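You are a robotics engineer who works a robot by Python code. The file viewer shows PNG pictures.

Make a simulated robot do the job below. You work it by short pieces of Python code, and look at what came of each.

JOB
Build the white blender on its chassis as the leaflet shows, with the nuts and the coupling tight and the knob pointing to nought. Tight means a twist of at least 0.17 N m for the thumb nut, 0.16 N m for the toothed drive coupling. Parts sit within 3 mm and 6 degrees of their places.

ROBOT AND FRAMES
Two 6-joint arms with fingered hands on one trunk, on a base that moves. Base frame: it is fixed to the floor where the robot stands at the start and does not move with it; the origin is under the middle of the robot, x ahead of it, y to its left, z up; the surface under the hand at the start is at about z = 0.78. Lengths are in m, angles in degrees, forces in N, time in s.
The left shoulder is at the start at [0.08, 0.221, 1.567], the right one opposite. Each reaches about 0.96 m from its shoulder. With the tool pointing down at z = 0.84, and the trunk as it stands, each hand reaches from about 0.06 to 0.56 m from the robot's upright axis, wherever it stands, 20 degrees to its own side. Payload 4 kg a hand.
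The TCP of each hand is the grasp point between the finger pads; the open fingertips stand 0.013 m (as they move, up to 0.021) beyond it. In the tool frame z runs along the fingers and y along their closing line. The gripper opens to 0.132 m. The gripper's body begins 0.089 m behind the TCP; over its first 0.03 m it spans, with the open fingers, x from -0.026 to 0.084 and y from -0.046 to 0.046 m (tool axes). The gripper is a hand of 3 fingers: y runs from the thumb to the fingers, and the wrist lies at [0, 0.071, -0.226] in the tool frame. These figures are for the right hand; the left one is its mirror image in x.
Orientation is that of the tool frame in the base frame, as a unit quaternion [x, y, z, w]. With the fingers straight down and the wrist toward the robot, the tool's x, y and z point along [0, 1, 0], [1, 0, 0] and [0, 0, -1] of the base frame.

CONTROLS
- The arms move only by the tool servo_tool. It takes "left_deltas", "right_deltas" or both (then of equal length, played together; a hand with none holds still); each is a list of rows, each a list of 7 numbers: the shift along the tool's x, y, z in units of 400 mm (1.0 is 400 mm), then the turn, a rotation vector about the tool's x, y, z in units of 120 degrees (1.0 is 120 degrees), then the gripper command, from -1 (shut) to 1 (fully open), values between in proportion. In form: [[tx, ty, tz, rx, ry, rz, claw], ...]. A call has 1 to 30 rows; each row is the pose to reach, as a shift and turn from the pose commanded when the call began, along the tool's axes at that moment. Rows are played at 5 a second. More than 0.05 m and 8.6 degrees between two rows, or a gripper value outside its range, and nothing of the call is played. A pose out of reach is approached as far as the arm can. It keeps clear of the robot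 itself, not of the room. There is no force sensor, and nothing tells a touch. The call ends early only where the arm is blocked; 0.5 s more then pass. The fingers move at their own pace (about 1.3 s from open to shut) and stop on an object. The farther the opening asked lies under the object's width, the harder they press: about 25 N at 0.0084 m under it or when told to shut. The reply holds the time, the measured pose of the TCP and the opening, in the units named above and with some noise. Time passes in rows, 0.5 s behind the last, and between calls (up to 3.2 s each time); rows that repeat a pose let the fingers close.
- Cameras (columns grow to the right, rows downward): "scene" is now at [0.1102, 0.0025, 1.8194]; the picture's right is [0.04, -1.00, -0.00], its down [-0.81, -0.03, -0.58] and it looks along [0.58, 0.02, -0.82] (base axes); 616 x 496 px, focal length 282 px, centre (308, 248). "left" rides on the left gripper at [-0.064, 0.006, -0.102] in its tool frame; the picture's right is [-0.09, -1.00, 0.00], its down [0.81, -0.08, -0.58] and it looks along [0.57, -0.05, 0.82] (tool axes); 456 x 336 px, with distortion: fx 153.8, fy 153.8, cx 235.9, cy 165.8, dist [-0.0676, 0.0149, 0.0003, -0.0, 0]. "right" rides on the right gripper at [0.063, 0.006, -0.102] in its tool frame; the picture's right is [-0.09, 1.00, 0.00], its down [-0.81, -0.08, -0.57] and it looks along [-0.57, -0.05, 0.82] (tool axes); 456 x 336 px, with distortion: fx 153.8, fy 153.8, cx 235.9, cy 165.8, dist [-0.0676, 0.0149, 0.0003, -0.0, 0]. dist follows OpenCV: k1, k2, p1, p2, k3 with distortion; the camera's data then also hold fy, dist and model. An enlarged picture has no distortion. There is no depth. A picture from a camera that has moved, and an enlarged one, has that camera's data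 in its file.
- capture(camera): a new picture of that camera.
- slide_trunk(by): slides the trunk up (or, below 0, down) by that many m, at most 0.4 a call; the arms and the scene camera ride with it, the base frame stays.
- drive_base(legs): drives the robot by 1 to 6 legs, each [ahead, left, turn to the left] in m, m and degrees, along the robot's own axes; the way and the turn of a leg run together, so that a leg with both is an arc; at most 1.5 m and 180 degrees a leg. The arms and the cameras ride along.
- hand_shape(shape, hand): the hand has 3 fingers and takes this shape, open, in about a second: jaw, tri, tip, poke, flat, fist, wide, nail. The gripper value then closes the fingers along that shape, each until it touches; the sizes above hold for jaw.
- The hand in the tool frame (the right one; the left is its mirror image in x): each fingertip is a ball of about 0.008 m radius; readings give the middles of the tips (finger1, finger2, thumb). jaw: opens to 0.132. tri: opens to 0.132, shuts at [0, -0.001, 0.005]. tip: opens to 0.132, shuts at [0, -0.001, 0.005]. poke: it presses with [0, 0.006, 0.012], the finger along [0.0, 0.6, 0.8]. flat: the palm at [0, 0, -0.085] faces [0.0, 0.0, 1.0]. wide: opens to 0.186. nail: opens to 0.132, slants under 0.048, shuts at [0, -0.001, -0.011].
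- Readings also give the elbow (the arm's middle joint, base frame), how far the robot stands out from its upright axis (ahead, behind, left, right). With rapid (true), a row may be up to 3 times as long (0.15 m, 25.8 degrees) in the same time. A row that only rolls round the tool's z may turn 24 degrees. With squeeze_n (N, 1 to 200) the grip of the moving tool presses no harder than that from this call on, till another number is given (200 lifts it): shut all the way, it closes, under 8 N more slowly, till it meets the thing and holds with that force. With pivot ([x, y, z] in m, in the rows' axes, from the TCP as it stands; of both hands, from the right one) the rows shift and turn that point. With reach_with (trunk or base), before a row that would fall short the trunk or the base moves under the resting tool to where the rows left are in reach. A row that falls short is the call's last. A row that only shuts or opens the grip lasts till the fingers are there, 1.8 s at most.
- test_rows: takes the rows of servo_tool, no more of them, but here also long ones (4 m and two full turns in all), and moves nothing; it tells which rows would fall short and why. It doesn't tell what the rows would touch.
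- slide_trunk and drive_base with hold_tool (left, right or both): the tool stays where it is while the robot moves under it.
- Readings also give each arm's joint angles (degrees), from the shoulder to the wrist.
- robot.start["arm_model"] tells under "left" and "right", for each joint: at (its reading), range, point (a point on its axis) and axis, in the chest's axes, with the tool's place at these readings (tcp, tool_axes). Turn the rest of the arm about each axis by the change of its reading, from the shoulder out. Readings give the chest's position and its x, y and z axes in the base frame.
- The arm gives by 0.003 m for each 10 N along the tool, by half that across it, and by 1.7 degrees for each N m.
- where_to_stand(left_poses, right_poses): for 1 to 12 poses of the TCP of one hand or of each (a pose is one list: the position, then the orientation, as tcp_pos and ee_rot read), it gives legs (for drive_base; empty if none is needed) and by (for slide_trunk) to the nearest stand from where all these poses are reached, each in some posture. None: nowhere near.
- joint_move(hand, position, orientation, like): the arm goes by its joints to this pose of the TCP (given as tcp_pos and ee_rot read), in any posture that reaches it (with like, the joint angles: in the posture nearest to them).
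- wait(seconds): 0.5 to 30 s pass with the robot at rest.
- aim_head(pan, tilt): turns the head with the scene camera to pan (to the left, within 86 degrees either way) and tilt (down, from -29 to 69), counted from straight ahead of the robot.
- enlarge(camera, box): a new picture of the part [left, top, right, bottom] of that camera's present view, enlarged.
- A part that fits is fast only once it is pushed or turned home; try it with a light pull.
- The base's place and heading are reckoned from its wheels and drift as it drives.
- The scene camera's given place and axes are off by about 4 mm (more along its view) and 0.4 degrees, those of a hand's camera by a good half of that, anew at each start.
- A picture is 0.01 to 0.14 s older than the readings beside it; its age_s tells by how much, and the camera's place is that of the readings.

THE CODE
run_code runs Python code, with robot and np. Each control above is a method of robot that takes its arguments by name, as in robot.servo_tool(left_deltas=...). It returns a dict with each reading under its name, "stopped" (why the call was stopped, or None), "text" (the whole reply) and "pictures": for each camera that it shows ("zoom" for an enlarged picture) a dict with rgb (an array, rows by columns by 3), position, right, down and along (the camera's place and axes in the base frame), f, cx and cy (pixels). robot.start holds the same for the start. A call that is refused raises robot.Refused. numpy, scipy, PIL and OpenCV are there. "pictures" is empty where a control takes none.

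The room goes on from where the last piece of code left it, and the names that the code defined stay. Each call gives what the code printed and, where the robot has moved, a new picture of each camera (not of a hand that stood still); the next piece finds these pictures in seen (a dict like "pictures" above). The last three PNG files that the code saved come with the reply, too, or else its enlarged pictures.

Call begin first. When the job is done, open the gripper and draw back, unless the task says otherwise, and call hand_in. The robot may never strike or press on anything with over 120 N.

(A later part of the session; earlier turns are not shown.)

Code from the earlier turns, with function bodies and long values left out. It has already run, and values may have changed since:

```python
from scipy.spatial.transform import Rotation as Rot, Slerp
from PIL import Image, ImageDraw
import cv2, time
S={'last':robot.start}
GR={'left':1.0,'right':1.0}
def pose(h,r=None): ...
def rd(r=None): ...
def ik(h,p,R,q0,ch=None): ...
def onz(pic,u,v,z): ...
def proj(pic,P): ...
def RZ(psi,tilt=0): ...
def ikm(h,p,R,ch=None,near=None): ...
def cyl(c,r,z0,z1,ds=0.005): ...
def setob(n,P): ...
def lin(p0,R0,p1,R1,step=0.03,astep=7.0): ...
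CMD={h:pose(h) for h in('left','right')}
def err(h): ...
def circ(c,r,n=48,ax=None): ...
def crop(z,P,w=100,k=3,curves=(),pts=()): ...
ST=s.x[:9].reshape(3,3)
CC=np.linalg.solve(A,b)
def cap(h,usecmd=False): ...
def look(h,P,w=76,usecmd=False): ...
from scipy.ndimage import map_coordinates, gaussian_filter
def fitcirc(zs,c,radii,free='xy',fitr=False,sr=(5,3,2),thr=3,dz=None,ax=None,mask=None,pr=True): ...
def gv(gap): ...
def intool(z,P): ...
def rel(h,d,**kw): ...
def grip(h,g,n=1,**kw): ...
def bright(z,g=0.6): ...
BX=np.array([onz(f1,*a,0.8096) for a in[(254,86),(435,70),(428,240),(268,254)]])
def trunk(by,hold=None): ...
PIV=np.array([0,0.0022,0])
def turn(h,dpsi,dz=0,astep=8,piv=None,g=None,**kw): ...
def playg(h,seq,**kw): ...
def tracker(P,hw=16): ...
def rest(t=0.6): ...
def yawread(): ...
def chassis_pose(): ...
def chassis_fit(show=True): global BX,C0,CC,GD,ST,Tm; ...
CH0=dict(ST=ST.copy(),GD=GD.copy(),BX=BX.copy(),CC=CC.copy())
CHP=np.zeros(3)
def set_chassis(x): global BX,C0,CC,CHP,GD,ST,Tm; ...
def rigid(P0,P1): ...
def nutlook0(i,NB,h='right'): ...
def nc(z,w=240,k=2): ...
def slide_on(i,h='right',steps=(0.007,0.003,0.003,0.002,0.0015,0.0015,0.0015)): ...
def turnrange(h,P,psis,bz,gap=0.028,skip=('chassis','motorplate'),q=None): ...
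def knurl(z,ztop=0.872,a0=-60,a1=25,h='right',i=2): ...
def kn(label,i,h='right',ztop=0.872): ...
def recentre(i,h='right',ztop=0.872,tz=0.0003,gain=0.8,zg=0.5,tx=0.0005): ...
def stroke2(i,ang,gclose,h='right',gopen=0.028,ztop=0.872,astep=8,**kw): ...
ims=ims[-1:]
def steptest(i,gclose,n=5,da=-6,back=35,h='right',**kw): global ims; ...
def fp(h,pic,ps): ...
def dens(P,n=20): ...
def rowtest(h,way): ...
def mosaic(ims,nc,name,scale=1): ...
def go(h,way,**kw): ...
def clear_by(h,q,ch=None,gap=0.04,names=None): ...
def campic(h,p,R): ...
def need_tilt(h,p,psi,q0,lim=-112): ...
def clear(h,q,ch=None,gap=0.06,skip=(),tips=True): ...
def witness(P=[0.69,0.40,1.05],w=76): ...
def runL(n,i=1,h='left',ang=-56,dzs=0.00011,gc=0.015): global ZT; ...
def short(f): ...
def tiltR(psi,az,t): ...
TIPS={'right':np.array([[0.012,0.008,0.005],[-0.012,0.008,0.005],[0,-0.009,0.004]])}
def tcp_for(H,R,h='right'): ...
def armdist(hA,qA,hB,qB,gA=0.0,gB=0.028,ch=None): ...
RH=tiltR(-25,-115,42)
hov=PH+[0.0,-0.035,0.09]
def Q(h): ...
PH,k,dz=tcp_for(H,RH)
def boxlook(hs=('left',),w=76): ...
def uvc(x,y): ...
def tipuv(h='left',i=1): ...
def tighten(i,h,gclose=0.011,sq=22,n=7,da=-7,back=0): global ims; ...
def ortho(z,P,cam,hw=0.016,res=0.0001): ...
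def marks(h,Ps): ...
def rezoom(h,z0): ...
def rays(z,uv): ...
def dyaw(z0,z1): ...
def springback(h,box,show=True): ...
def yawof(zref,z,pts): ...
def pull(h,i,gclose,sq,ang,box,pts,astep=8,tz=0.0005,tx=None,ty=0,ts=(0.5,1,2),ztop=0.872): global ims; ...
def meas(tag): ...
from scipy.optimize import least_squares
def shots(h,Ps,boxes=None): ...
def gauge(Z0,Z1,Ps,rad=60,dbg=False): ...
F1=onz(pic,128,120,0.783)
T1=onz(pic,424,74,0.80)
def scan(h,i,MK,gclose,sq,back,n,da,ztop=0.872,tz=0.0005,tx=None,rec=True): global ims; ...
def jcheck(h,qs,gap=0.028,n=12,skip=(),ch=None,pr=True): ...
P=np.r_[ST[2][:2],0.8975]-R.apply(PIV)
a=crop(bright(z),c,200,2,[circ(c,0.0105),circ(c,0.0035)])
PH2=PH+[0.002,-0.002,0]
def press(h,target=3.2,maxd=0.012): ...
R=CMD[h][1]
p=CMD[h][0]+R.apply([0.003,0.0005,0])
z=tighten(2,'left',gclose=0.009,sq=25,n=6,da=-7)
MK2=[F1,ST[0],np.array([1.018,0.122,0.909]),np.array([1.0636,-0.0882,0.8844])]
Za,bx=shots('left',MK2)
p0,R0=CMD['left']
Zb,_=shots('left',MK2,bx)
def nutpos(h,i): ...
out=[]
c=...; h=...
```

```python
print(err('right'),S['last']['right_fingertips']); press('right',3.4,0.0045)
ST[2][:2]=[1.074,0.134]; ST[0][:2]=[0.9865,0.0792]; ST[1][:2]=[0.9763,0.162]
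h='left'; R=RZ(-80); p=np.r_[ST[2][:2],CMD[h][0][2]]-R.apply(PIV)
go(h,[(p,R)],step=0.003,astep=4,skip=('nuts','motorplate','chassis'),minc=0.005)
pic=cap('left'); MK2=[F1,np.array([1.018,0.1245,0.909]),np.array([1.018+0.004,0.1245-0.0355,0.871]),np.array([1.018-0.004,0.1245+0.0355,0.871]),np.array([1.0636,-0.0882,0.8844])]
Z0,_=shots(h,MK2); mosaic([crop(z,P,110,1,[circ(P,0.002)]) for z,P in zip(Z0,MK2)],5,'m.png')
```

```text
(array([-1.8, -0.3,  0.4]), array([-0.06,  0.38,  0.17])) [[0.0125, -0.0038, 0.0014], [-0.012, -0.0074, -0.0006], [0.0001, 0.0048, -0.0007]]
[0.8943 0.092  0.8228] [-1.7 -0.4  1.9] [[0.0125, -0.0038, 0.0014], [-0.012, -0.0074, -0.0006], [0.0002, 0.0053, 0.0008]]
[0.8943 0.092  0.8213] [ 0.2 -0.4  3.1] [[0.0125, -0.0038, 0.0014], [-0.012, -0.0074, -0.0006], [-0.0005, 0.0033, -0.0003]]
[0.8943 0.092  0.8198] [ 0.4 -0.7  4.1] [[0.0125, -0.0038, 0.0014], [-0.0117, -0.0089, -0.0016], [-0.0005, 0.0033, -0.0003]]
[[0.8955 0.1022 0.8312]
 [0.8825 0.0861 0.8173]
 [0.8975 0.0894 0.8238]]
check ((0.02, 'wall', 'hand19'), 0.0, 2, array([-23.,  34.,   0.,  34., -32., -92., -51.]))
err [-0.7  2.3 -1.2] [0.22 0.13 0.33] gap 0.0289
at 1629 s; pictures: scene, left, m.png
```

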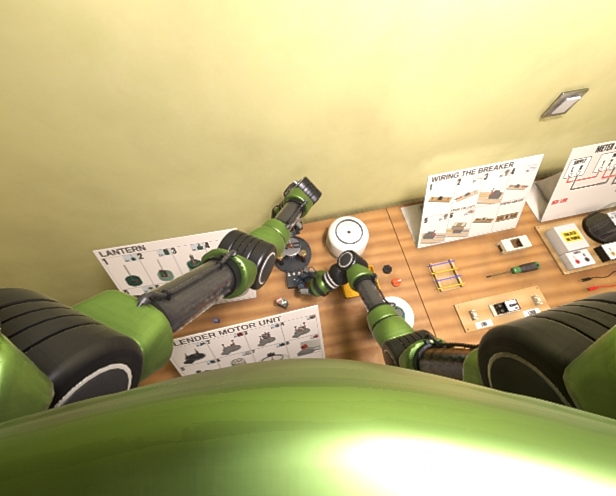

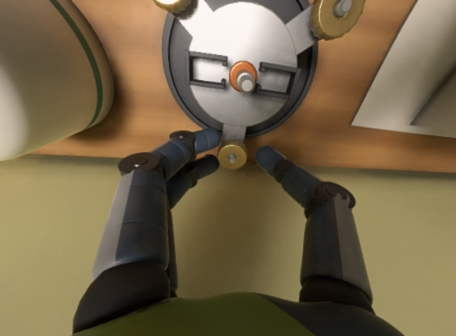

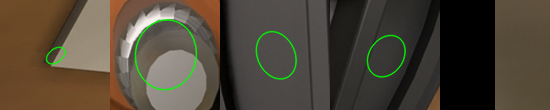

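```python
def gauge(Z0,Z1,Ps,rad=55,dbg=False):
    obs=[]
    for z0,z1,P in zip(Z0,Z1,Ps):
        g0,g1=[cv2.GaussianBlur(cv2.cvtColor(k['rgb'].astype('uint8'),cv2.COLOR_RGB2GRAY).astype('float32'),(0,0),2.5) for k in (z0,z1)]
        uv=proj(z0,np.array([P]))[0]; m=np.zeros(g0.shape,'uint8'); cv2.circle(m,(int(uv[0]),int(uv[1])),rad,255,-1); m[:16]=0; m[-16:]=0; m[:,:16]=0; m[:,-16:]=0
        yy,xx=np.nonzero(m)
        if len(yy)<2000: continue
        gy,gx=np.gradient(g0); G=np.c_[gx[yy,xx],gy[yy,xx]]; a=g0[yy,xx]; A=G.T@G; lam=np.linalg.eigvalsh(A)[-1]; d=np.zeros(2)
        for it in range(40):
            b=map_coordinates(g1,[yy+d[1],xx+d[0]],order=1,mode='nearest'); b=(b-b.mean())*a.std()/b.std()+a.mean()
            d-=np.linalg.solve(A+0.03*lam*np.eye(2),G.T@(b-a))
        q=np.std(b-a)/a.std()
        w,V=np.linalg.eigh(A/lam); w=np.where(w<0.06,0,w); W=(V*np.sqrt(w)).T
        if dbg: print(P.round(3),d.round(2),w.round(2),round(q,2))
        if q<0.2: obs.append((z0,np.array(P),d,W))
    c=np.array(Z0[0]['tool'][0])
    def res(x):
        Rm=Rot.from_rotvec(np.radians(x[:3])); r=[]
        for z,P,d,W in obs:
            P2=c+Rm.inv().apply(P-c-x[3:]/1000); r+=list(W@(proj(z,np.array([P2]))[0]-proj(z,np.array([P]))[0]-d))
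        return np.r_[r,x[:2]/0.1*0.25,x[3:]/1.5*0.25]
    s=least_squares(res,np.zeros(6),loss='soft_l1',f_scale=0.4)
    cov=np.linalg.pinv(s.jac.T@s.jac)*0.25**2
    return s.x,np.sqrt(cov[2,2])/1.7
pic=cap('left')
E=[onz(pic,*uv,0.782) for uv in ((75,156),(425,172),(112,95))]; E3=onz(pic,404,103,0.783); print(E,E3)
MK2=[np.array([1.034,0.284,0.783]),E[0],E[1],onz(pic,113,70,0.79),E3]
Z0,_=shots('left',MK2); mosaic([crop(z,P,110,1,[circ(P,0.002)]) for z,P in zip(Z0,MK2)],5,'m.png')
```

```text
[array([ 1.1921, -0.0857,  0.782 ]), array([1.0673, 0.4723, 0.782 ]), array([ 1.0835, -0.0129,  0.782 ])] [0.9925 0.3328 0.783 ]
at 1631 s; pictures: m.png
```

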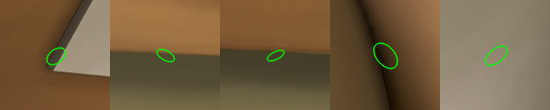

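```python
MK2=[np.array([1.034,0.284,0.783]),E[0],E[1],E[0]*0.25+E[1]*0.75,E[0]*0.8+E[1]*0.2,onz(pic,113,70,0.79)]
def scan(h,i,MK,gclose,sq,back,n,da,ztop=0.872,tz=0.0005,tx=None,rec=True,o=None):
    global ims,SCAN
    tx=(0.0005 if h=='right' else -0.0005) if tx is None else tx; oh='right' if h=='left' else 'left'
    p0,R0=CMD[h]; playg(h,[(p0,R0,gv(0.028))]*2)
    if back: turn(h,back)
    rest(0.5)
    if rec:
        for k in range(2):
            d=recentre(i,h,ztop,tx=tx,tz=tz,zg=0.3,gain=0.6); p0,R0=CMD[h]; playg(h,[(p0+d,R0,gv(0.028))]*3)
    p0,R0=CMD[h]; playg(h,[(p0,R0,gv(gclose))]*5,squeeze_n=sq); ims=[]; kn('c',i,h,ztop); A=[]; print('other',err(oh)[0])
    for k in range(n):
        r=turn(h,da); A.append(shots(h,MK)+(r[h+'_fingertips'],))
    kn('end',i,h,ztop); print('other',err(oh)[0]); p1,R1=CMD[h]; playg(h,[(p1,R1,gv(0.032))]*3); turn(h,-n*da); out=[]; SCAN=[]
    for k in range(n):
        turn(h,da); Zr,_=shots(h,MK,A[k][1]); x,sd=gauge(Zr,A[k][0],MK); out.append(x[2]/1.7); SCAN.append((Zr,A[k][0]))
        print(k,'T %.3f +- %.3f'%(x[2]/1.7,sd),'tilt',x[:2].round(2),'defl tool',CMD[h][1].inv().apply(x[3:]).round(1),[t[1] for t in A[k][2]])
    mosaic(ims,2,'m.png',1.5); return out
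o=scan('left',2,MK2,0.009,25,0,11,-3,tx=0.0005); print(err('right'),S['last']['right_fingertips'])
```

```text
nut in tool [1.8 4.5 0.2] [1.0751 0.1344 0.872 ]
  nut in tool [ 0.1  2.6 -0.1] [1.0741 0.1343 0.872 ]
c [-0.9  0.3 -1.5] [0.05 0.09 0.24] [ 0.5  2.7 -0.6]
other [ 0.4 -0.7  4.1]
end [ 0.3  0.7 -0.2] [ 0.03 -0.13  0.43] [-1.4  2.   0.9]
other [ 0.2 -0.5  3.9]
0 T 0.128 +- 0.051 tilt [-0.15  0.11] defl tool [-0.3  0.8 -0.2] [0.0156, 0.0135, -0.015]
1 T 0.182 +- 0.073 tilt [-0.31  0.19] defl tool [ 0.5  0.1 -0.1] [0.0156, 0.0135, -0.015]
2 T 0.287 +- 0.046 tilt [-0.14  0.08] defl tool [1.1 0.9 0. ] [0.0156, 0.0127, -0.015]
3 T 0.122 +- 0.039 tilt [ 0.07 -0.08] defl tool [ 0.6  0.6 -0.1] [0.0156, 0.0127, -0.015]
4 T -0.084 +- 0.136 tilt [-0.01  0.  ] defl tool [ 0.7  0.3 -0.6] [0.0156, 0.0119, -0.015]
5 T 0.103 +- 0.137 tilt [-0.03 -0.  ] defl tool [1.5 1.4 0. ] [0.0156, 0.0119, -0.015]
6 T 0.025 +- 0.140 tilt [-0.04 -0.  ] defl tool [1.9 1.2 0.1] [0.0156, 0.0107, -0.0147]
7 T -0.059 +- 0.138 tilt [-0.04  0.  ] defl tool [2.2 0.3 0.4] [0.0156, 0.0107, -0.0158]
8 T 0.259 +- 0.143 tilt [-0.05 -0.  ] defl tool [3.3 0.5 0.4] [0.0156, 0.0107, -0.0158]
9 T 0.276 +- 0.145 tilt [-0.05 -0.  ] defl tool [ 3.2  0.9 -0.5] [0.0156, 0.0107, -0.0158]
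10 T 0.436 +- 0.147 tilt [-0.05  0.  ] defl tool [ 3.2 -0.3  0.6] [0.0156, 0.0107, -0.0158]
(array([0.2, 1. , 4.5]), array([0.05, 0.01, 0.13])) [[0.0127, -0.0033, 0.0027], [-0.0116, -0.0097, -0.0031], [-0.0005, 0.0024, 0.0006]]
at 1666 s; pictures: scene, left, m.png
```

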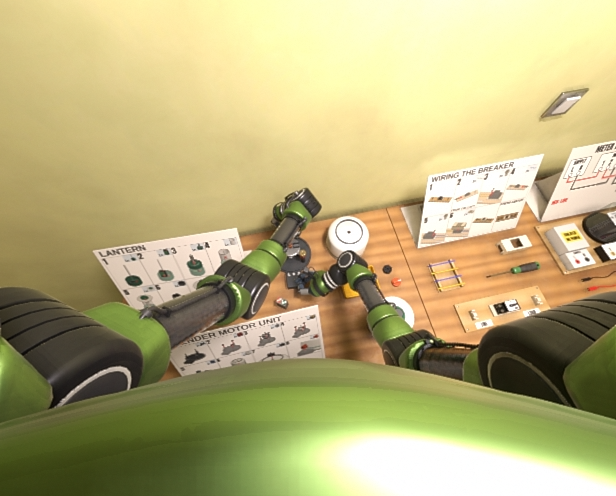

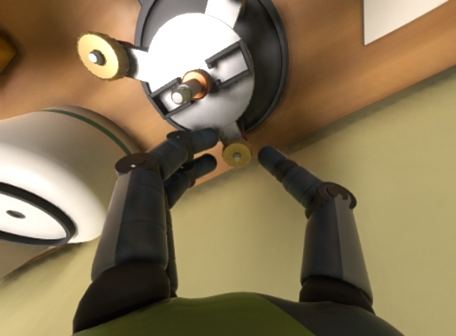

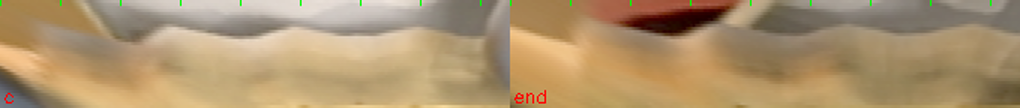

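```python
SH=np.array([1.018,0.1245,0.909])
MK3=[np.array([1.034,0.284,0.783]),E[1],E[0]*0.25+E[1]*0.75,ST[0].copy(),ST[1].copy(),SH,np.array([1.0636,-0.0882,0.8844])]
o=scan('left',2,MK3,0.009,25,33,9,-4,tx=0.0); print(err('right'),S['last']['right_fingertips'])
```

```text
nut in tool [ 0.3  1.  -0.1] [1.0741 0.1358 0.872 ]
  nut in tool [0.5 1.2 0.7] [1.0736 0.1351 0.872 ]
c [-0.1 -0.4  0. ] [ 0.07 -0.14  0.24] [0.5 2.8 0.7]
other [ 0.8 -0.7  3.7]
end [ 1.3  3.  -1.3] [ 0.27 -0.07  0.62] [-1.6  4.   0.5]
other [-0.   0.2  3.5]
0 T 0.174 +- 0.047 tilt [-0. -0.] defl tool [-0.9  1.2  0.3] [0.0162, 0.0139, -0.0146]
1 T 0.230 +- 0.047 tilt [-0.02 -0.  ] defl tool [0.3 0.9 1.3] [0.0162, 0.0139, -0.0146]
2 T 0.197 +- 0.321 tilt [-0.01  0.  ] defl tool [ 0.4 -0.5  0.4] [0.0137, 0.0117, -0.0118]
3 T 0.390 +- 0.338 tilt [-0.01  0.01] defl tool [ 0.5 -1.2  0.7] [0.0143, 0.0117, -0.0118]
4 T -0.221 +- 0.029 tilt [-0.06  0.03] defl tool [-0.3 -0.1  1.1] [0.0146, 0.0112, -0.011]
5 T 0.104 +- 0.028 tilt [-0.01  0.  ] defl tool [ 0.2 -0.3  1. ] [0.0146, 0.01, -0.012]
6 T 0.059 +- 0.029 tilt [-0.05  0.03] defl tool [-0.5 -0.9  0.4] [0.0146, 0.01, -0.012]
7 T 0.328 +- 0.034 tilt [-0.27 -0.2 ] defl tool [-0.1 -1.1  0.2] [0.0146, 0.01, -0.012]
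8 T 0.433 +- 0.032 tilt [-0.16 -0.16] defl tool [ 0.  -0.9  0.7] [0.0159, 0.01, -0.0116]
(array([-0.1,  0.1,  3.5]), array([0.08, 0.16, 0.19])) [[0.0118, -0.0035, 0.0017], [-0.0125, -0.011, -0.0028], [0.0, 0.0028, 0.0013]]
at 1704 s; pictures: scene, left, m.png
```

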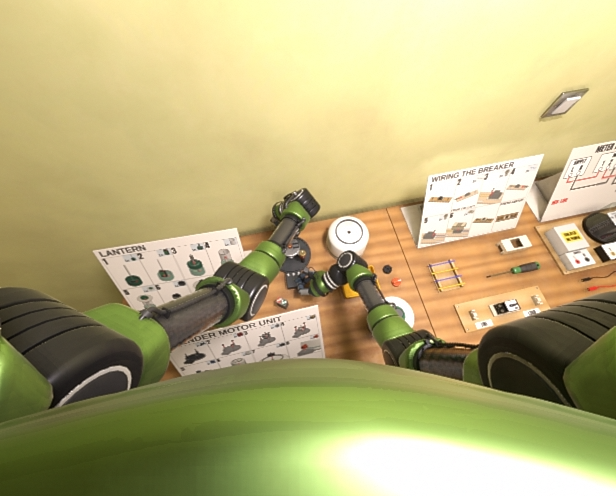

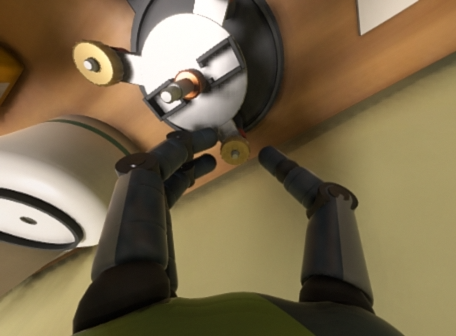

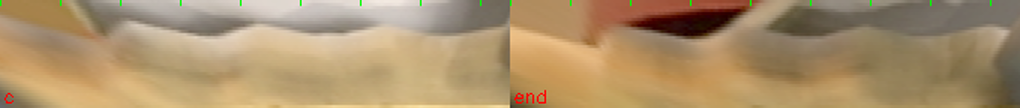

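```python
p0,R0=CMD['left']; playg('left',[(p0,R0,gv(0.028))]*2); turn('left',26); rel('left',[0,0,0.03],step=0.01); 
rel('right',[0,0,0.010],step=0.002,free=False); go('right',[(PH+[0,-0.01,0.04],RH),(hov,RH)],step=0.015,skip=('chassis',))
grip('right',gv(0.028),2)
go('left',[(CMD['left'][0]+[0,0,0.04],None),(np.array([1.04,0.14,0.975]),RZ(-90))],step=0.02)
trunk(0.026,'both'); rd()
out=[]; NP=[]
for i in range(3):
    c,im=nutpos('left',i); print(i,c,ST[i]); out.append(im); NP.append(c)
mosaic(out,3,'m.png'); print(short(set_chassis)); print(short(rigid)); print(CHP)
```

```text
err [ 1.4 -0.9 -0.6] [ 0.28 -0.14  0.03] gap 0.0282
err [ 0.1  1.1 -0.6] [-0.02  0.05  0.3 ] gap 0.0002
check ((0.038, 'nuts', 'hand7'), 0.0, 4, array([-11., -10.,   0.,  91.,  53., -97.,  19.]))
err [ 0.6  1.5 -0.1] [-0.06  0.03 -0.1 ] gap 0.0002
gap 0.028 [[0.0117, 0.0226, 0.0049], [-0.0117, 0.0219, 0.0048], [0.0007, -0.0235, 0.0039]] 
check ((0.025, 'nuts', 'hand1'), 0.0, 6, array([ -25.,   18.,    0.,   76.,  -38., -109.,  -73.]))
err [-0.1  1.9 -1.1] [0.34 0.   0.11] gap 0.0282
None [0.512, 0.0577, 1.582]
left [1.0409, 0.1405, 0.9738] [1.0, 0.001, -0.001, 0.001] gap 0.0282 jaw J [-24.8, 18.3, 0.0, 72.0, -37.2, -105.9, -70.4]
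right [0.8891, 0.062, 0.9186] [0.788, 0.501, 0.302, -0.192] gap 0.028 jaw J [-11.2, -8.9, 0.0, 85.2, 52.6, -94.3, 15.6]
t 1722.0 stopped None base [0.5104, 0.0582, -0.0] chest [0.512, 0.0577, 1.582] trunk [-0.836, 0.004]
0 [0.9888 0.0809 0.872 ] [0.9865 0.0792 0.8762]
1 [0.9759 0.1639 0.872 ] [0.9763 0.162  0.876 ]
2 [1.0736 0.1358 0.872 ] [1.074  0.134  0.8765]
x c D np array + NULL|self x call CHP Rot from_euler + NULL|self 'z' x 2 binary True ('degrees',) call_k D np r_ CH0 'CC' binary 0 build_ binary c D c x build_ <code object <lambda> at 0x7f1d10ab0db0, file "code122", line 6> make_f closure tf tf CH0 'GD' binary call tf CH0 'ST' binary call tf CH0 'BX' binary call swap GD ST BX CH0 'CC' binary x None 2 binary + CC np r_ CC 0.859 build_ binary C0 Rot from_euler + NULL|self 'z' 9.5 x 2 binary + True ('degrees',) call_k Tm setob + NULL 'chassis' np vstack + NULL|self cyl + NULL CC 0.08 0.78 0.795 call quad + NULL BX call_f build_ ST get_it c swap build_ swap get_it to L2 c cyl + NULL c 0.01 0.79 0.855 call list_a to L1 end_fo pop_to swap c + call call pop_to setob + NULL 'holders' np vstack + NULL|self (1, -1) get_it s swap build_ swap get_it to L4 s boxpts + NULL C0 Tm -0.009 0.009 0.012 s * 0.0355 s * 0 0.012 call list_a to L3 end_fo pop_to swap s call call pop_to setob + NULL 'shaft' np vstack + NULL|self cyl + NULL CC 0.008 0.859 0.875 0.002 call cyl + NULL CC 0.004 0.875 0.91 0.002 call build_ call call pop_to None swap pop_to swap c rerais swap pop_to swap s rerais
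P0 P1 c np r_ CH0 'CC' binary 0 build_ binary c least_squares + NULL P0 P1 c build_ <code object <lambda> at 0x7f1d11726430, file "code122", line 13> make_f closure np zeros + NULL|self 3 call build_ (0.001, 0.001, 1) list_e ('x_scale',) call_k o print + NULL 'pose' o x 'res mm' o fun round + NULL|self 2 call call pop_to o x return
[ 0.0045 -0.0031 -2.6334]
at 1722 s; pictures: scene, right, left, m.png
```

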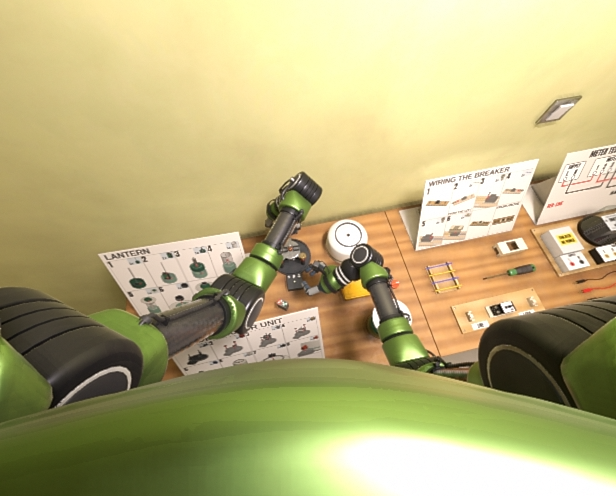

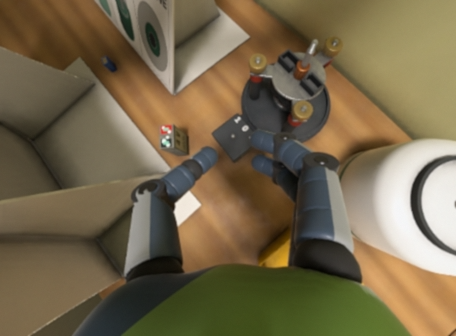

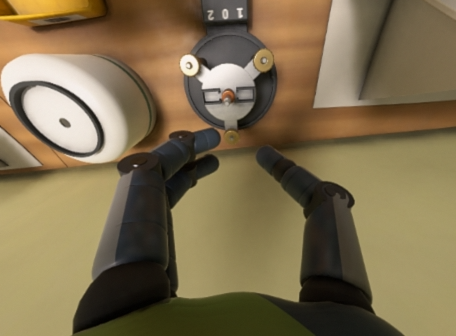

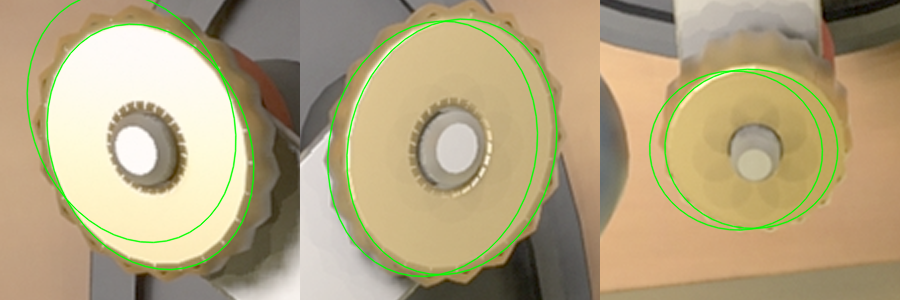

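```python
def update_chassis(NP):
    x=rigid(np.array(CH0['ST']),np.array([np.r_[c[:2],s[2]] for c,s in zip(NP,CH0['ST'])])); set_chassis(x)
    setob('nuts',np.vstack([cyl(s[:2],0.012,0.859,0.876,0.003) for s in ST])); setob('motorplate',np.vstack([cyl(CC,r,0.855,0.859,0.003) for r in (0.035,0.025,0.015)]))
update_chassis(NP); print(CC,BX,ST)
u=(BX[0]-BX[3]); u/=np.linalg.norm(u); v=(BX[2]-BX[3]); v/=np.linalg.norm(v)
HL=BX[3]+u*0.021+v*0.008; print(HL)
qR1=[ikm('right',np.r_[ST[0][:2],0.8725],RZ(p),near=[-22,18,0,54,41,-78,76])[0] for p in (-45,-65,-88)]
def tcp_mid(H,R): 
    T=R.apply(TIPS['left']); return H+[0,0,0.008]-np.r_[T[:2,:2].mean(0),T[:,2].min()]
for psi,az,t in [(-83,97,25),(-83,97,30),(-83,97,35),(-83,90,30),(-83,80,30)]:
    R=tiltR(psi,az,t); p=tcp_mid(HL,R); q,e=ikm('left',p,R,near=[-14,-5,0,73,-3,-76,-67]); print(psi,az,t,p,q.round(),clear_by('left',q,None,0.0,['leafB','leafL','box','nuts']),min(armdist('left',q,'right',x) for x in qR1))
```

```text
pose [ 0.0045  0.0011 -1.1007] res mm [ 0.04  0.21  0.39 -0.27 -0.42  0.06]
[1.0185 0.1278] [[0.9329 0.1448 0.8096]
 [0.9407 0.0879 0.8096]
 [0.8857 0.079  0.8096]
 [0.8772 0.1367 0.8096]] [[0.9888 0.0811 0.8762]
 [0.9763 0.1636 0.876 ]
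 [1.0732 0.1359 0.8765]]
[0.8991 0.1318 0.8096]
-83 97 25 [0.8992 0.1352 0.8202] [-20.  -3.   0.  73. -14. -78. -59.] {'leafB': (22, 'fore'), 'leafL': (31, 'hand15'), 'box': (49, 'hand6'), 'nuts': (41, 'hand15')} (np.float64(0.019), 'hand10', 'hand6')
-83 97 30 [0.8991 0.1354 0.8199] [-17.  -4.   0.  73.  -9. -74. -63.] {'leafB': (20, 'fore'), 'leafL': (21, 'hand15'), 'box': (49, 'hand6'), 'nuts': (42, 'hand15')} (np.float64(0.022), 'hand10', 'hand6')
-83 97 35 [0.8991 0.1356 0.8195] [-13.  -5.   0.  73.  -5. -70. -68.] {'leafB': (17, 'fore'), 'leafL': (12, 'hand15'), 'box': (46, 'hand16'), 'nuts': (41, 'hand10')} (np.float64(0.026), 'hand10', 'hand6')
-83 90 30 [0.8993 0.1354 0.8206] [-16.  -2.   0.  71.  -8. -77. -66.] {'leafB': (24, 'fore'), 'leafL': (19, 'hand15'), 'box': (51, 'hand6'), 'nuts': (36, 'hand15')} (np.float64(0.019), 'hand10', 'hand6')
-83 80 30 [0.8996 0.1354 0.8216] [-15.   2.   0.  67.  -8. -81. -69.] {'leafB': (33, 'fore'), 'leafL': (17, 'hand15'), 'box': (52, 'hand3'), 'nuts': (29, 'hand15')} (np.float64(0.013), 'hand10', 'hand6')
at 1722 s; pictures: none, as the robot has not moved
```

```python
qR={p:ikm('right',np.r_[ST[0][:2],0.8725]-RZ(p).apply(PIV),RZ(p),near=[-22,18,0,54,41,-78,76])[0] for p in (-35,-45,-55,-65,-75,-85)}
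for p,q in qR.items(): print(p,q.round(),clear_by('right',q,None,0.028,['shaft','holders','cover','leafB']))
for du in (0.021,0.014,0.006):
  HL=BX[3]+u*du+v*0.008
  for psi,az,t in [(-83,97,30),(-75,105,30)]:
    R=tiltR(psi,az,t); p=tcp_mid(HL,R); q,e=ikm('left',p,R,near=[-14,-5,0,73,-3,-76,-67]); print(du,psi,az,t,p,q.round(),clear_by('left',q,None,0.0,['leafB','leafL','box','nuts']),[float(armdist('left',q,'right',x)[0]) for x in qR.values()])
```

```text
-35 [-24.  26.   0.  41.  34. -91.  52.] {'shaft': (31, 'hand1'), 'holders': (2, 'hand1'), 'cover': (58, 'hand8'), 'leafB': (127, 'fore')}
-45 [-24.  24.   0.  46.  37. -87.  61.] {'shaft': (35, 'hand1'), 'holders': (6, 'hand1'), 'cover': (56, 'hand8'), 'leafB': (120, 'fore')}
-55 [-23.  21.   0.  50.  39. -83.  69.] {'shaft': (32, 'hand0'), 'holders': (10, 'hand1'), 'cover': (56, 'hand8'), 'leafB': (114, 'fore')}
-65 [-23.  18.   0.  54.  41. -78.  77.] {'shaft': (27, 'hand3'), 'holders': (14, 'hand1'), 'cover': (58, 'hand8'), 'leafB': (107, 'fore')}
-75 [-23.  16.   0.  57.  42. -72.  85.] {'shaft': (21, 'hand3'), 'holders': (18, 'hand1'), 'cover': (57, 'hand7'), 'leafB': (102, 'fore')}
-85 [-23.  14.   0.  61.  42. -66.  94.] {'shaft': (14, 'hand6'), 'holders': (14, 'hand0'), 'cover': (56, 'hand7'), 'leafB': (96, 'fore')}
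0.021 -83 97 30 [0.8991 0.1354 0.8199] [-17.  -4.   0.  73.  -9. -74. -63.] {'leafB': (20, 'fore'), 'leafL': (21, 'hand15'), 'box': (49, 'hand6'), 'nuts': (42, 'hand15')} [0.019, 0.02, 0.024, 0.031, 0.038, 0.041]
0.021 -75 105 30 [0.8986 0.1354 0.8199] [-17.  -5.   0.  75.  -9. -75. -55.] {'leafB': (19, 'fore'), 'leafL': (27, 'hand15'), 'box': (42, 'hand6'), 'nuts': (43, 'hand10')} [0.021, 0.022, 0.026, 0.032, 0.039, 0.045]
0.014 -83 97 30 [0.8922 0.1344 0.8199] [-17.  -5.   0.  74.  -9. -74. -63.] {'leafB': (19, 'fore'), 'leafL': (25, 'hand15'), 'box': (42, 'hand6'), 'nuts': (47, 'hand15')} [0.024, 0.026, 0.031, 0.037, 0.044, 0.045]
0.014 -75 105 30 [0.8917 0.1344 0.8199] [-18.  -6.   0.  75.  -9. -75. -54.] {'leafB': (18, 'fore'), 'leafL': (31, 'hand15'), 'box': (35, 'hand6'), 'nuts': (50, 'hand10')} [0.026, 0.027, 0.032, 0.038, 0.046, 0.049]
0.006 -83 97 30 [0.8843 0.1333 0.8199] [-18.  -6.   0.  76.  -9. -74. -62.] {'leafB': (18, 'fore'), 'leafL': (30, 'hand15'), 'box': (35, 'hand6'), 'nuts': (53, 'hand15')} [0.03, 0.033, 0.038, 0.045, 0.049, 0.049]
0.006 -75 105 30 [0.8838 0.1332 0.8199] [-19.  -7.   0.  77.  -9. -75. -54.] {'leafB': (19, 'fore'), 'leafL': (35, 'hand15'), 'box': (27, 'hand6'), 'nuts': (57, 'hand10')} [0.032, 0.034, 0.039, 0.046, 0.053, 0.054]
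at 1722 s; pictures: none, as the robot has not moved
```

```python
def gocheck(h,way,gap=0.028,skip=()):
    o='right' if h=='left' else 'left'; p0,R0=CMD[h]; q=Q(h); wd=(9,); wc=(9,)
    for p,R in way:
        R=R0 if R is None else R
        for pp,RR in lin(p0,R0,np.array(p),R,0.02,7):
            q,e=ik(h,pp,RR,q); wd=min(wd,armdist(h,q,o,Q(o),gap,(GR[o]+1)*0.066)); wc=min(wc,clear(h,q,None,gap,skip,True))
        p0,R0=np.array(p),R
    print('room',wc,'other arm',wd,q.round()); return wd[0]
HL=BX[3]+u*0.017+v*0.008; RL=tiltR(-80,100,30); PL=tcp_mid(HL,RL)
w=[(np.array([0.92,-0.01,0.95]),tiltR(-45,-115,20))]; assert gocheck('right',w)>0.03; go('right',w,step=0.02)
grip('left',-1,2,squeeze_n=25)
w=[(np.array([0.96,0.16,0.975]),RZ(-85)),(PL+[0.01,0.015,0.09],tiltR(-80,100,20)),(PL+[0,0.003,0.03],RL),(PL+[0,0,0.007],RL)]
assert gocheck('left',w,0.0,('chassis',))>0.025
go('left',w,step=0.015,astep=5,skip=('chassis',)); print(S['last']['left_fingertips'])
mosaic(boxlook(('left','right')),2,'m.png')
```

```text
room (0.063, 'leafB', 'hand15') other arm (np.float64(0.087), 'hand16', 'hand16') [  -6.   -4.    0.   91.   47. -105.   49.]
check ((0.058, 'leafB', 'hand15'), 0.0, 7, array([  -6.,   -5.,    0.,   93.,   47., -105.,   49.]))
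err [-0.6 -0.5 -0.6] [0.42 0.   0.34] gap 0.028
gap 0.0 [[-0.0119, 0.0026, 0.0027], [0.0115, 0.0028, 0.0025], [-0.0005, 0.0011, 0.0009]] 
room (0.022, 'leafB', 'fore') other arm (np.float64(0.076), 'hand19', 'hand16') [-18.  -5.   0.  76.  -9. -76. -60.]
check ((0.022, 'leafB', 'fore'), 0.0, 3, array([-18.,  -6.,   0.,  77.,  -9., -76., -60.]))
err [1.2 1.1 0.2] [0.32 0.23 0.04] gap 0.0
[[-0.0119, 0.0026, 0.0027], [0.0115, 0.0028, 0.0025], [-0.0005, 0.0011, 0.0009]]
at 1731 s; pictures: scene, right, left, m.png
```

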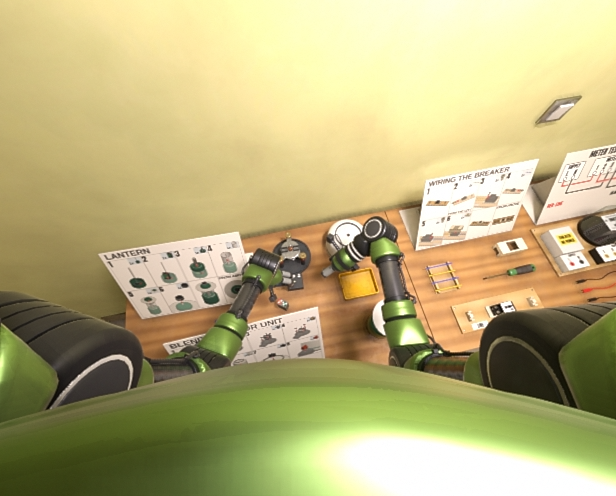

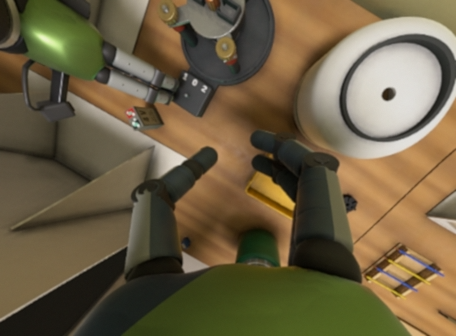

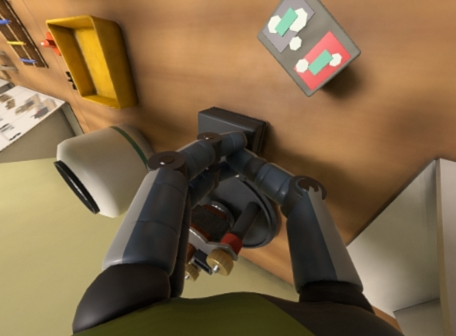

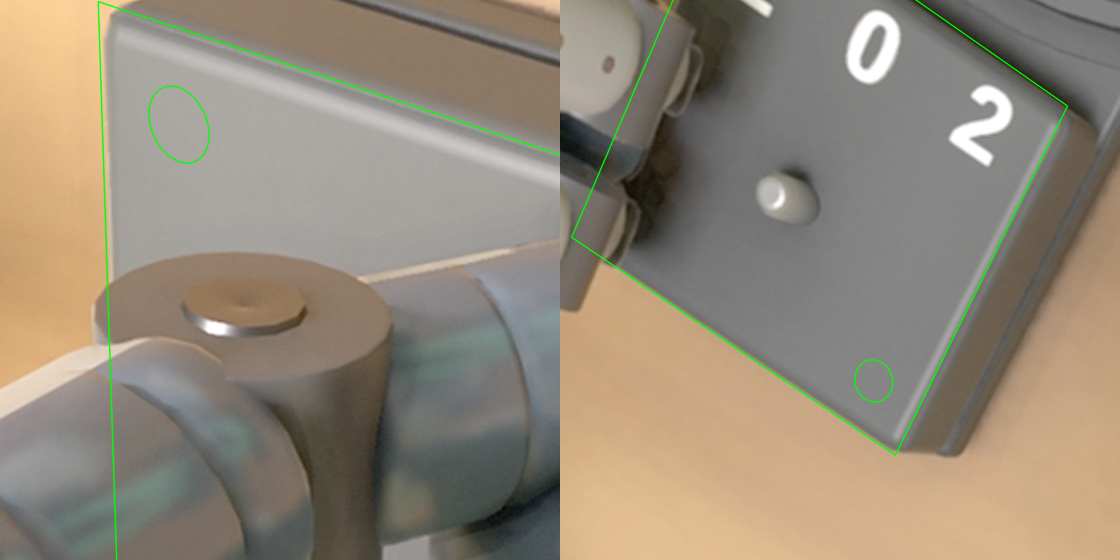

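```python
press('left',3.4,0.013)
h='right'; R=RZ(-52); P=np.r_[ST[0][:2],0.8975]-R.apply(PIV)
w=[(P+[-0.005,-0.015,0.04],R),(P,R)]; assert gocheck(h,w,0.028,('nuts',))>0.025
go(h,w,step=0.015,astep=5,skip=('nuts',))
z=look(h,np.r_[ST[0][:2],0.872]); c,_=fitcirc([bright(z)],np.r_[ST[0][:2],0.872],[0.0105,0.0035],sr=(20,10,5,3),pr=False); print(c,ST[0],intool(z,c)*1000)
mosaic([crop(bright(z),c,200,2,[circ(c,0.0105),circ(c,0.0035)])],1,'m.png'); print(err('left'))
```

```text
[0.8956 0.1354 0.8255] [-0.8  1.4  0.8] [[-0.0119, 0.0026, 0.0027], [0.0115, 0.0028, 0.0025], [-0.0005, 0.0011, 0.0009]]
[0.8956 0.1354 0.824 ] [-0.5  1.3  0. ] [[-0.0119, 0.0026, 0.0027], [0.0115, 0.0028, 0.0025], [-0.0005, 0.0011, 0.0009]]
[0.8956 0.1354 0.8225] [-1.3  1.1  1.1] [[-0.0119, 0.0026, 0.0027], [0.0115, 0.0028, 0.0025], [-0.0005, 0.0011, 0.0009]]
[0.8956 0.1354 0.821 ] [-0.2  0.8 -0.1] [[-0.0119, 0.0026, 0.0027], [0.0115, 0.0028, 0.0025], [-0.0005, 0.0011, 0.0009]]
[0.8956 0.1354 0.8195] [-0.2  1.9  1.1] [[-0.0119, 0.0026, 0.0027], [0.0115, 0.0028, 0.0025], [-0.0005, 0.0011, 0.0009]]
[0.8956 0.1354 0.818 ] [-0.3  1.9  2.5] [[-0.0119, 0.0026, 0.0027], [0.0115, 0.0028, 0.0025], [-0.0005, 0.0011, 0.0009]]
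[0.8956 0.1354 0.8165] [-0.2  1.9  3.9] [[-0.0119, 0.0026, 0.0027], [0.0115, 0.0028, 0.0025], [-0.0011, 0.0015, -0.0007]]
[[0.8843 0.1317 0.8194]
 [0.9074 0.1357 0.8196]
 [0.8945 0.1362 0.8218]]
room (0.018, 'holders', 'hand1') other arm (np.float64(0.037), 'hand6', 'hand13') [-23.  20.   0.  56.  38. -89.  70.]
check ((0.019, 'holders', 'hand1'), 0.0, 5, array([-23.,  19.,   0.,  58.,  39., -89.,  70.]))
err [-2.   1.7  0.5] [-0.11 -0.04  0.07] gap 0.028
[0.9869 0.0822 0.872 ] [0.9888 0.0811 0.8762] [-0.3881  3.3274 25.8474]
(array([-0.1,  2. ,  3.9]), array([-0.08, -0.05, -0.05]))
at 1742 s; pictures: scene, right, left, m.png
```

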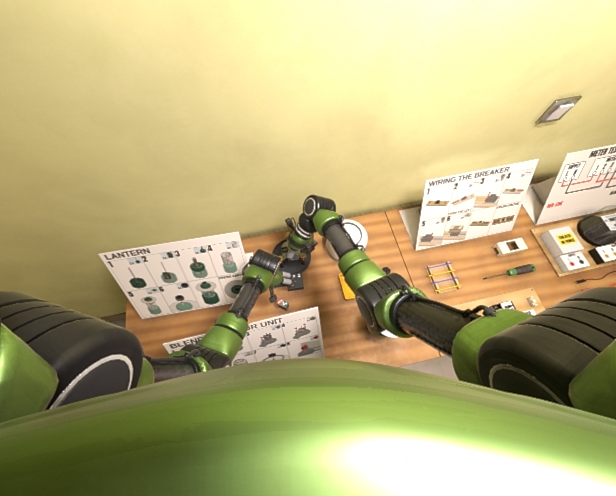

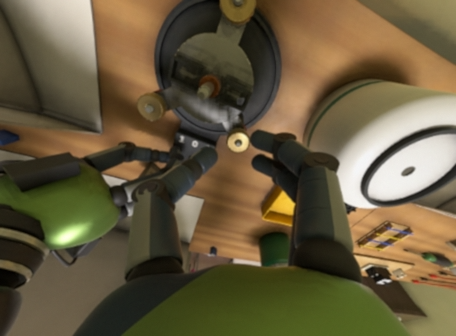

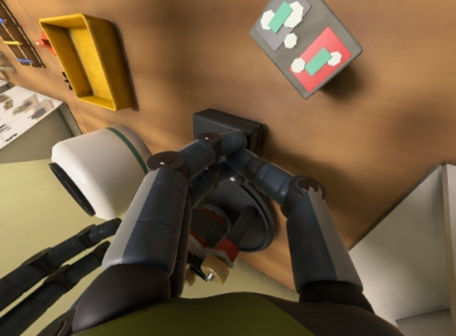

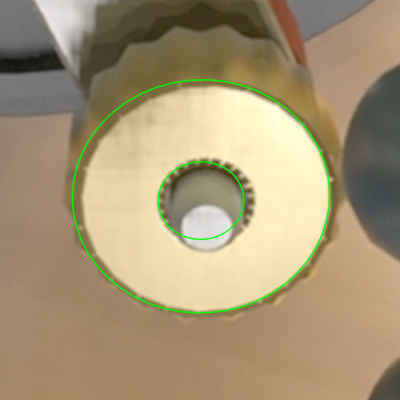

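```python
h='right'; R=CMD[h][1]; ST[0][:2]=[0.9875,0.0818]
p=CMD[h][0]+R.apply([-0.0005,0.001,0])
go(h,[(p,R),(np.r_[p[:2],0.8728],R)],step=0.006,skip=('nuts','motorplate','chassis'),minc=0.004)
MK4=[np.array([1.0636,-0.0882,0.8844]),np.array([0.848,0.249,0.783]),np.array([1.034,0.284,0.783]),ST[1].copy(),SH+[0,0.002,0],T1]
o=scan('right',0,MK4,0.009,25,0,9,-4,tx=0.0); print(err('left'),S['last']['left_fingertips'])
```

```text
check ((0.013, 'holders', 'hand1'), 0.0, 2, array([-23.,  21.,   0.,  51.,  39., -85.,  67.]))
err [-0.8  0.8  0. ] [-0.11  0.08  0.04] gap 0.028
  nut in tool [-0.3  3.3  1. ] [0.9877 0.0809 0.872 ]
  nut in tool [-0.1  2.1  0. ] [0.9872 0.0799 0.872 ]
c [ 0.8  0.1 -1.3] [-0.15 -0.08 -0.11] [-0.8  2.5 -0.6]
other [-0.1  2.   3.9]
end [-0.2 -0.  -1. ] [0.04 0.3  0.49] [-1.1  2.2 -0.6]
other [0.  2.  3.9]
0 T 0.166 +- 0.030 tilt [-0.15 -0.18] defl tool [-0.  -0.9  0.8] [0.0142, 0.0141, -0.0146]
1 T 0.172 +- 0.058 tilt [-0.14 -0.23] defl tool [ 0.2 -0.9  1.5] [0.0142, 0.0141, -0.0146]
2 T 0.141 +- 0.017 tilt [-0.01 -0.18] defl tool [ 0.4 -0.   0.7] [0.0131, 0.0141, -0.0146]
3 T 0.267 +- 0.015 tilt [-0.02 -0.09] defl tool [ 0.  -0.7  1.4] [0.0131, 0.0141, -0.0146]
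4 T 0.354 +- 0.020 tilt [ 0.27 -0.15] defl tool [-0.4 -0.1  1.2] [0.0131, 0.0141, -0.0146]
5 T 0.533 +- 0.129 tilt [ 0.13 -0.04] defl tool [ 1.6  1.1 -1.5] [0.0131, 0.0141, -0.0146]
6 T 0.248 +- 0.126 tilt [ 0.11 -0.03] defl tool [ 2.7  0.7 -0.8] [0.0131, 0.0141, -0.0146]
7 T 0.049 +- 0.166 tilt [ 0.19 -0.04] defl tool [ 4.6  0.7 -1.3] [0.0131, 0.0141, -0.0146]
8 T -1.044 +- 0.258 tilt [ 0.03 -0.01] defl tool [ 0.4 -1.5 -1.6] [0.0131, 0.0141, -0.0146]
(array([0.1, 0.5, 5.2]), array([-0.18, -0.2 , -0.14])) [[-0.0123, 0.0004, 0.0031], [0.0126, 0.0, 0.0035], [0.0004, 0.001, 0.0018]]
at 1771 s; pictures: scene, right, m.png
```

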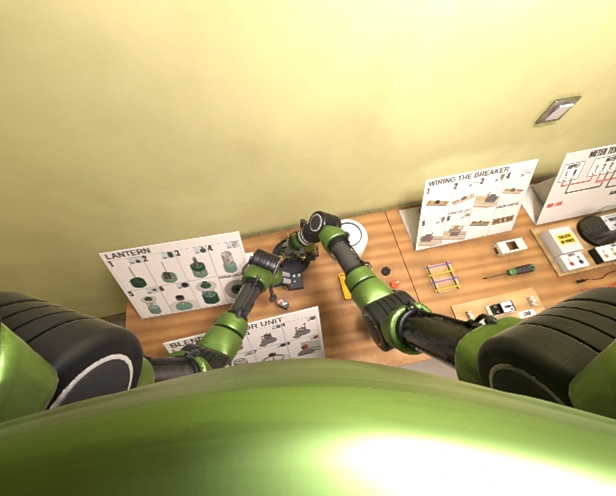

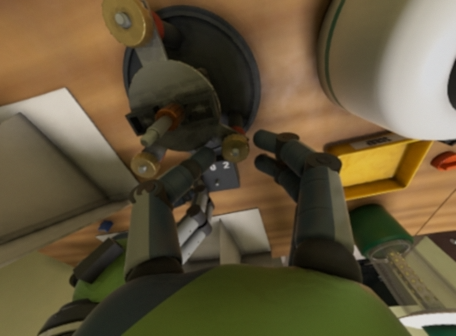

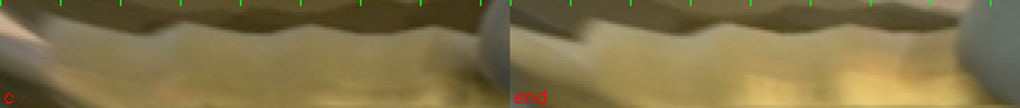

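```python
p0,R0=CMD['right']; playg('right',[(p0,R0,gv(0.028))]*2); turn('right',24); rel('right',[0,0,0.03],step=0.01)
rel('left',[0,0,0.010],step=0.002,free=False)
w=[(PL+[0,0.003,0.03],RL),(PL+[0.005,0.02,0.09],tiltR(-80,100,20))]; gocheck('left',w,0.0,('chassis',)); go('left',w,step=0.015,skip=('chassis',))
grip('left',gv(0.028),2)
w=[(CMD['right'][0]+[0,0,0.03],None),(np.array([0.985,0.06,0.95]),RZ(-64))]; gocheck('right',w); go('right',w,step=0.015)
z=look('right',np.r_[CC,0.868],90); Image.fromarray(bright(z)['rgb'].astype('uint8')).resize((1140,840),Image.BICUBIC).save('m.png')
z2=look('left',np.r_[CC,0.868],60); Image.fromarray(bright(z2)['rgb'].astype('uint8')).resize((1140,840),Image.BICUBIC).save('sb.png')
```

```text
err [ 0.9 -0.4 -1.4] [-0.19  0.04 -0.16] gap 0.027
err [-2.3  0.6  0.4] [ 0.06 -0.04 -0.06] gap 0.0
room (0.027, 'leafB', 'fore') other arm (np.float64(0.021), 'hand7', 'hand6') [-20.  -7.   0.  93. -17. -97. -60.]
check ((0.028, 'leafB', 'fore'), 0.0, 3, array([-20.,  -7.,   0.,  94., -17., -97., -60.]))
err [-2.4  0.8  0.8] [ 0.02 -0.23 -0.06] gap 0.0
gap 0.0268 [[-0.0126, 0.0219, 0.0052], [0.0121, 0.0222, 0.0062], [-0.0002, -0.0226, 0.0043]] 
room (0.028, 'nuts', 'hand2') other arm (np.float64(0.026), 'hand6', 'hand7') [-20.  12.   0.  76.  40. -92.  84.]
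check ((0.025, 'nuts', 'hand1'), 0.0, 3, array([-20.,  12.,   0.,  77.,  40., -93.,  85.]))
err [ 0.8  0.2 -0.8] [-0.25  0.06 -0.12] gap 0.027
at 1786 s; pictures: scene, right, left, m.png, sb.png
```

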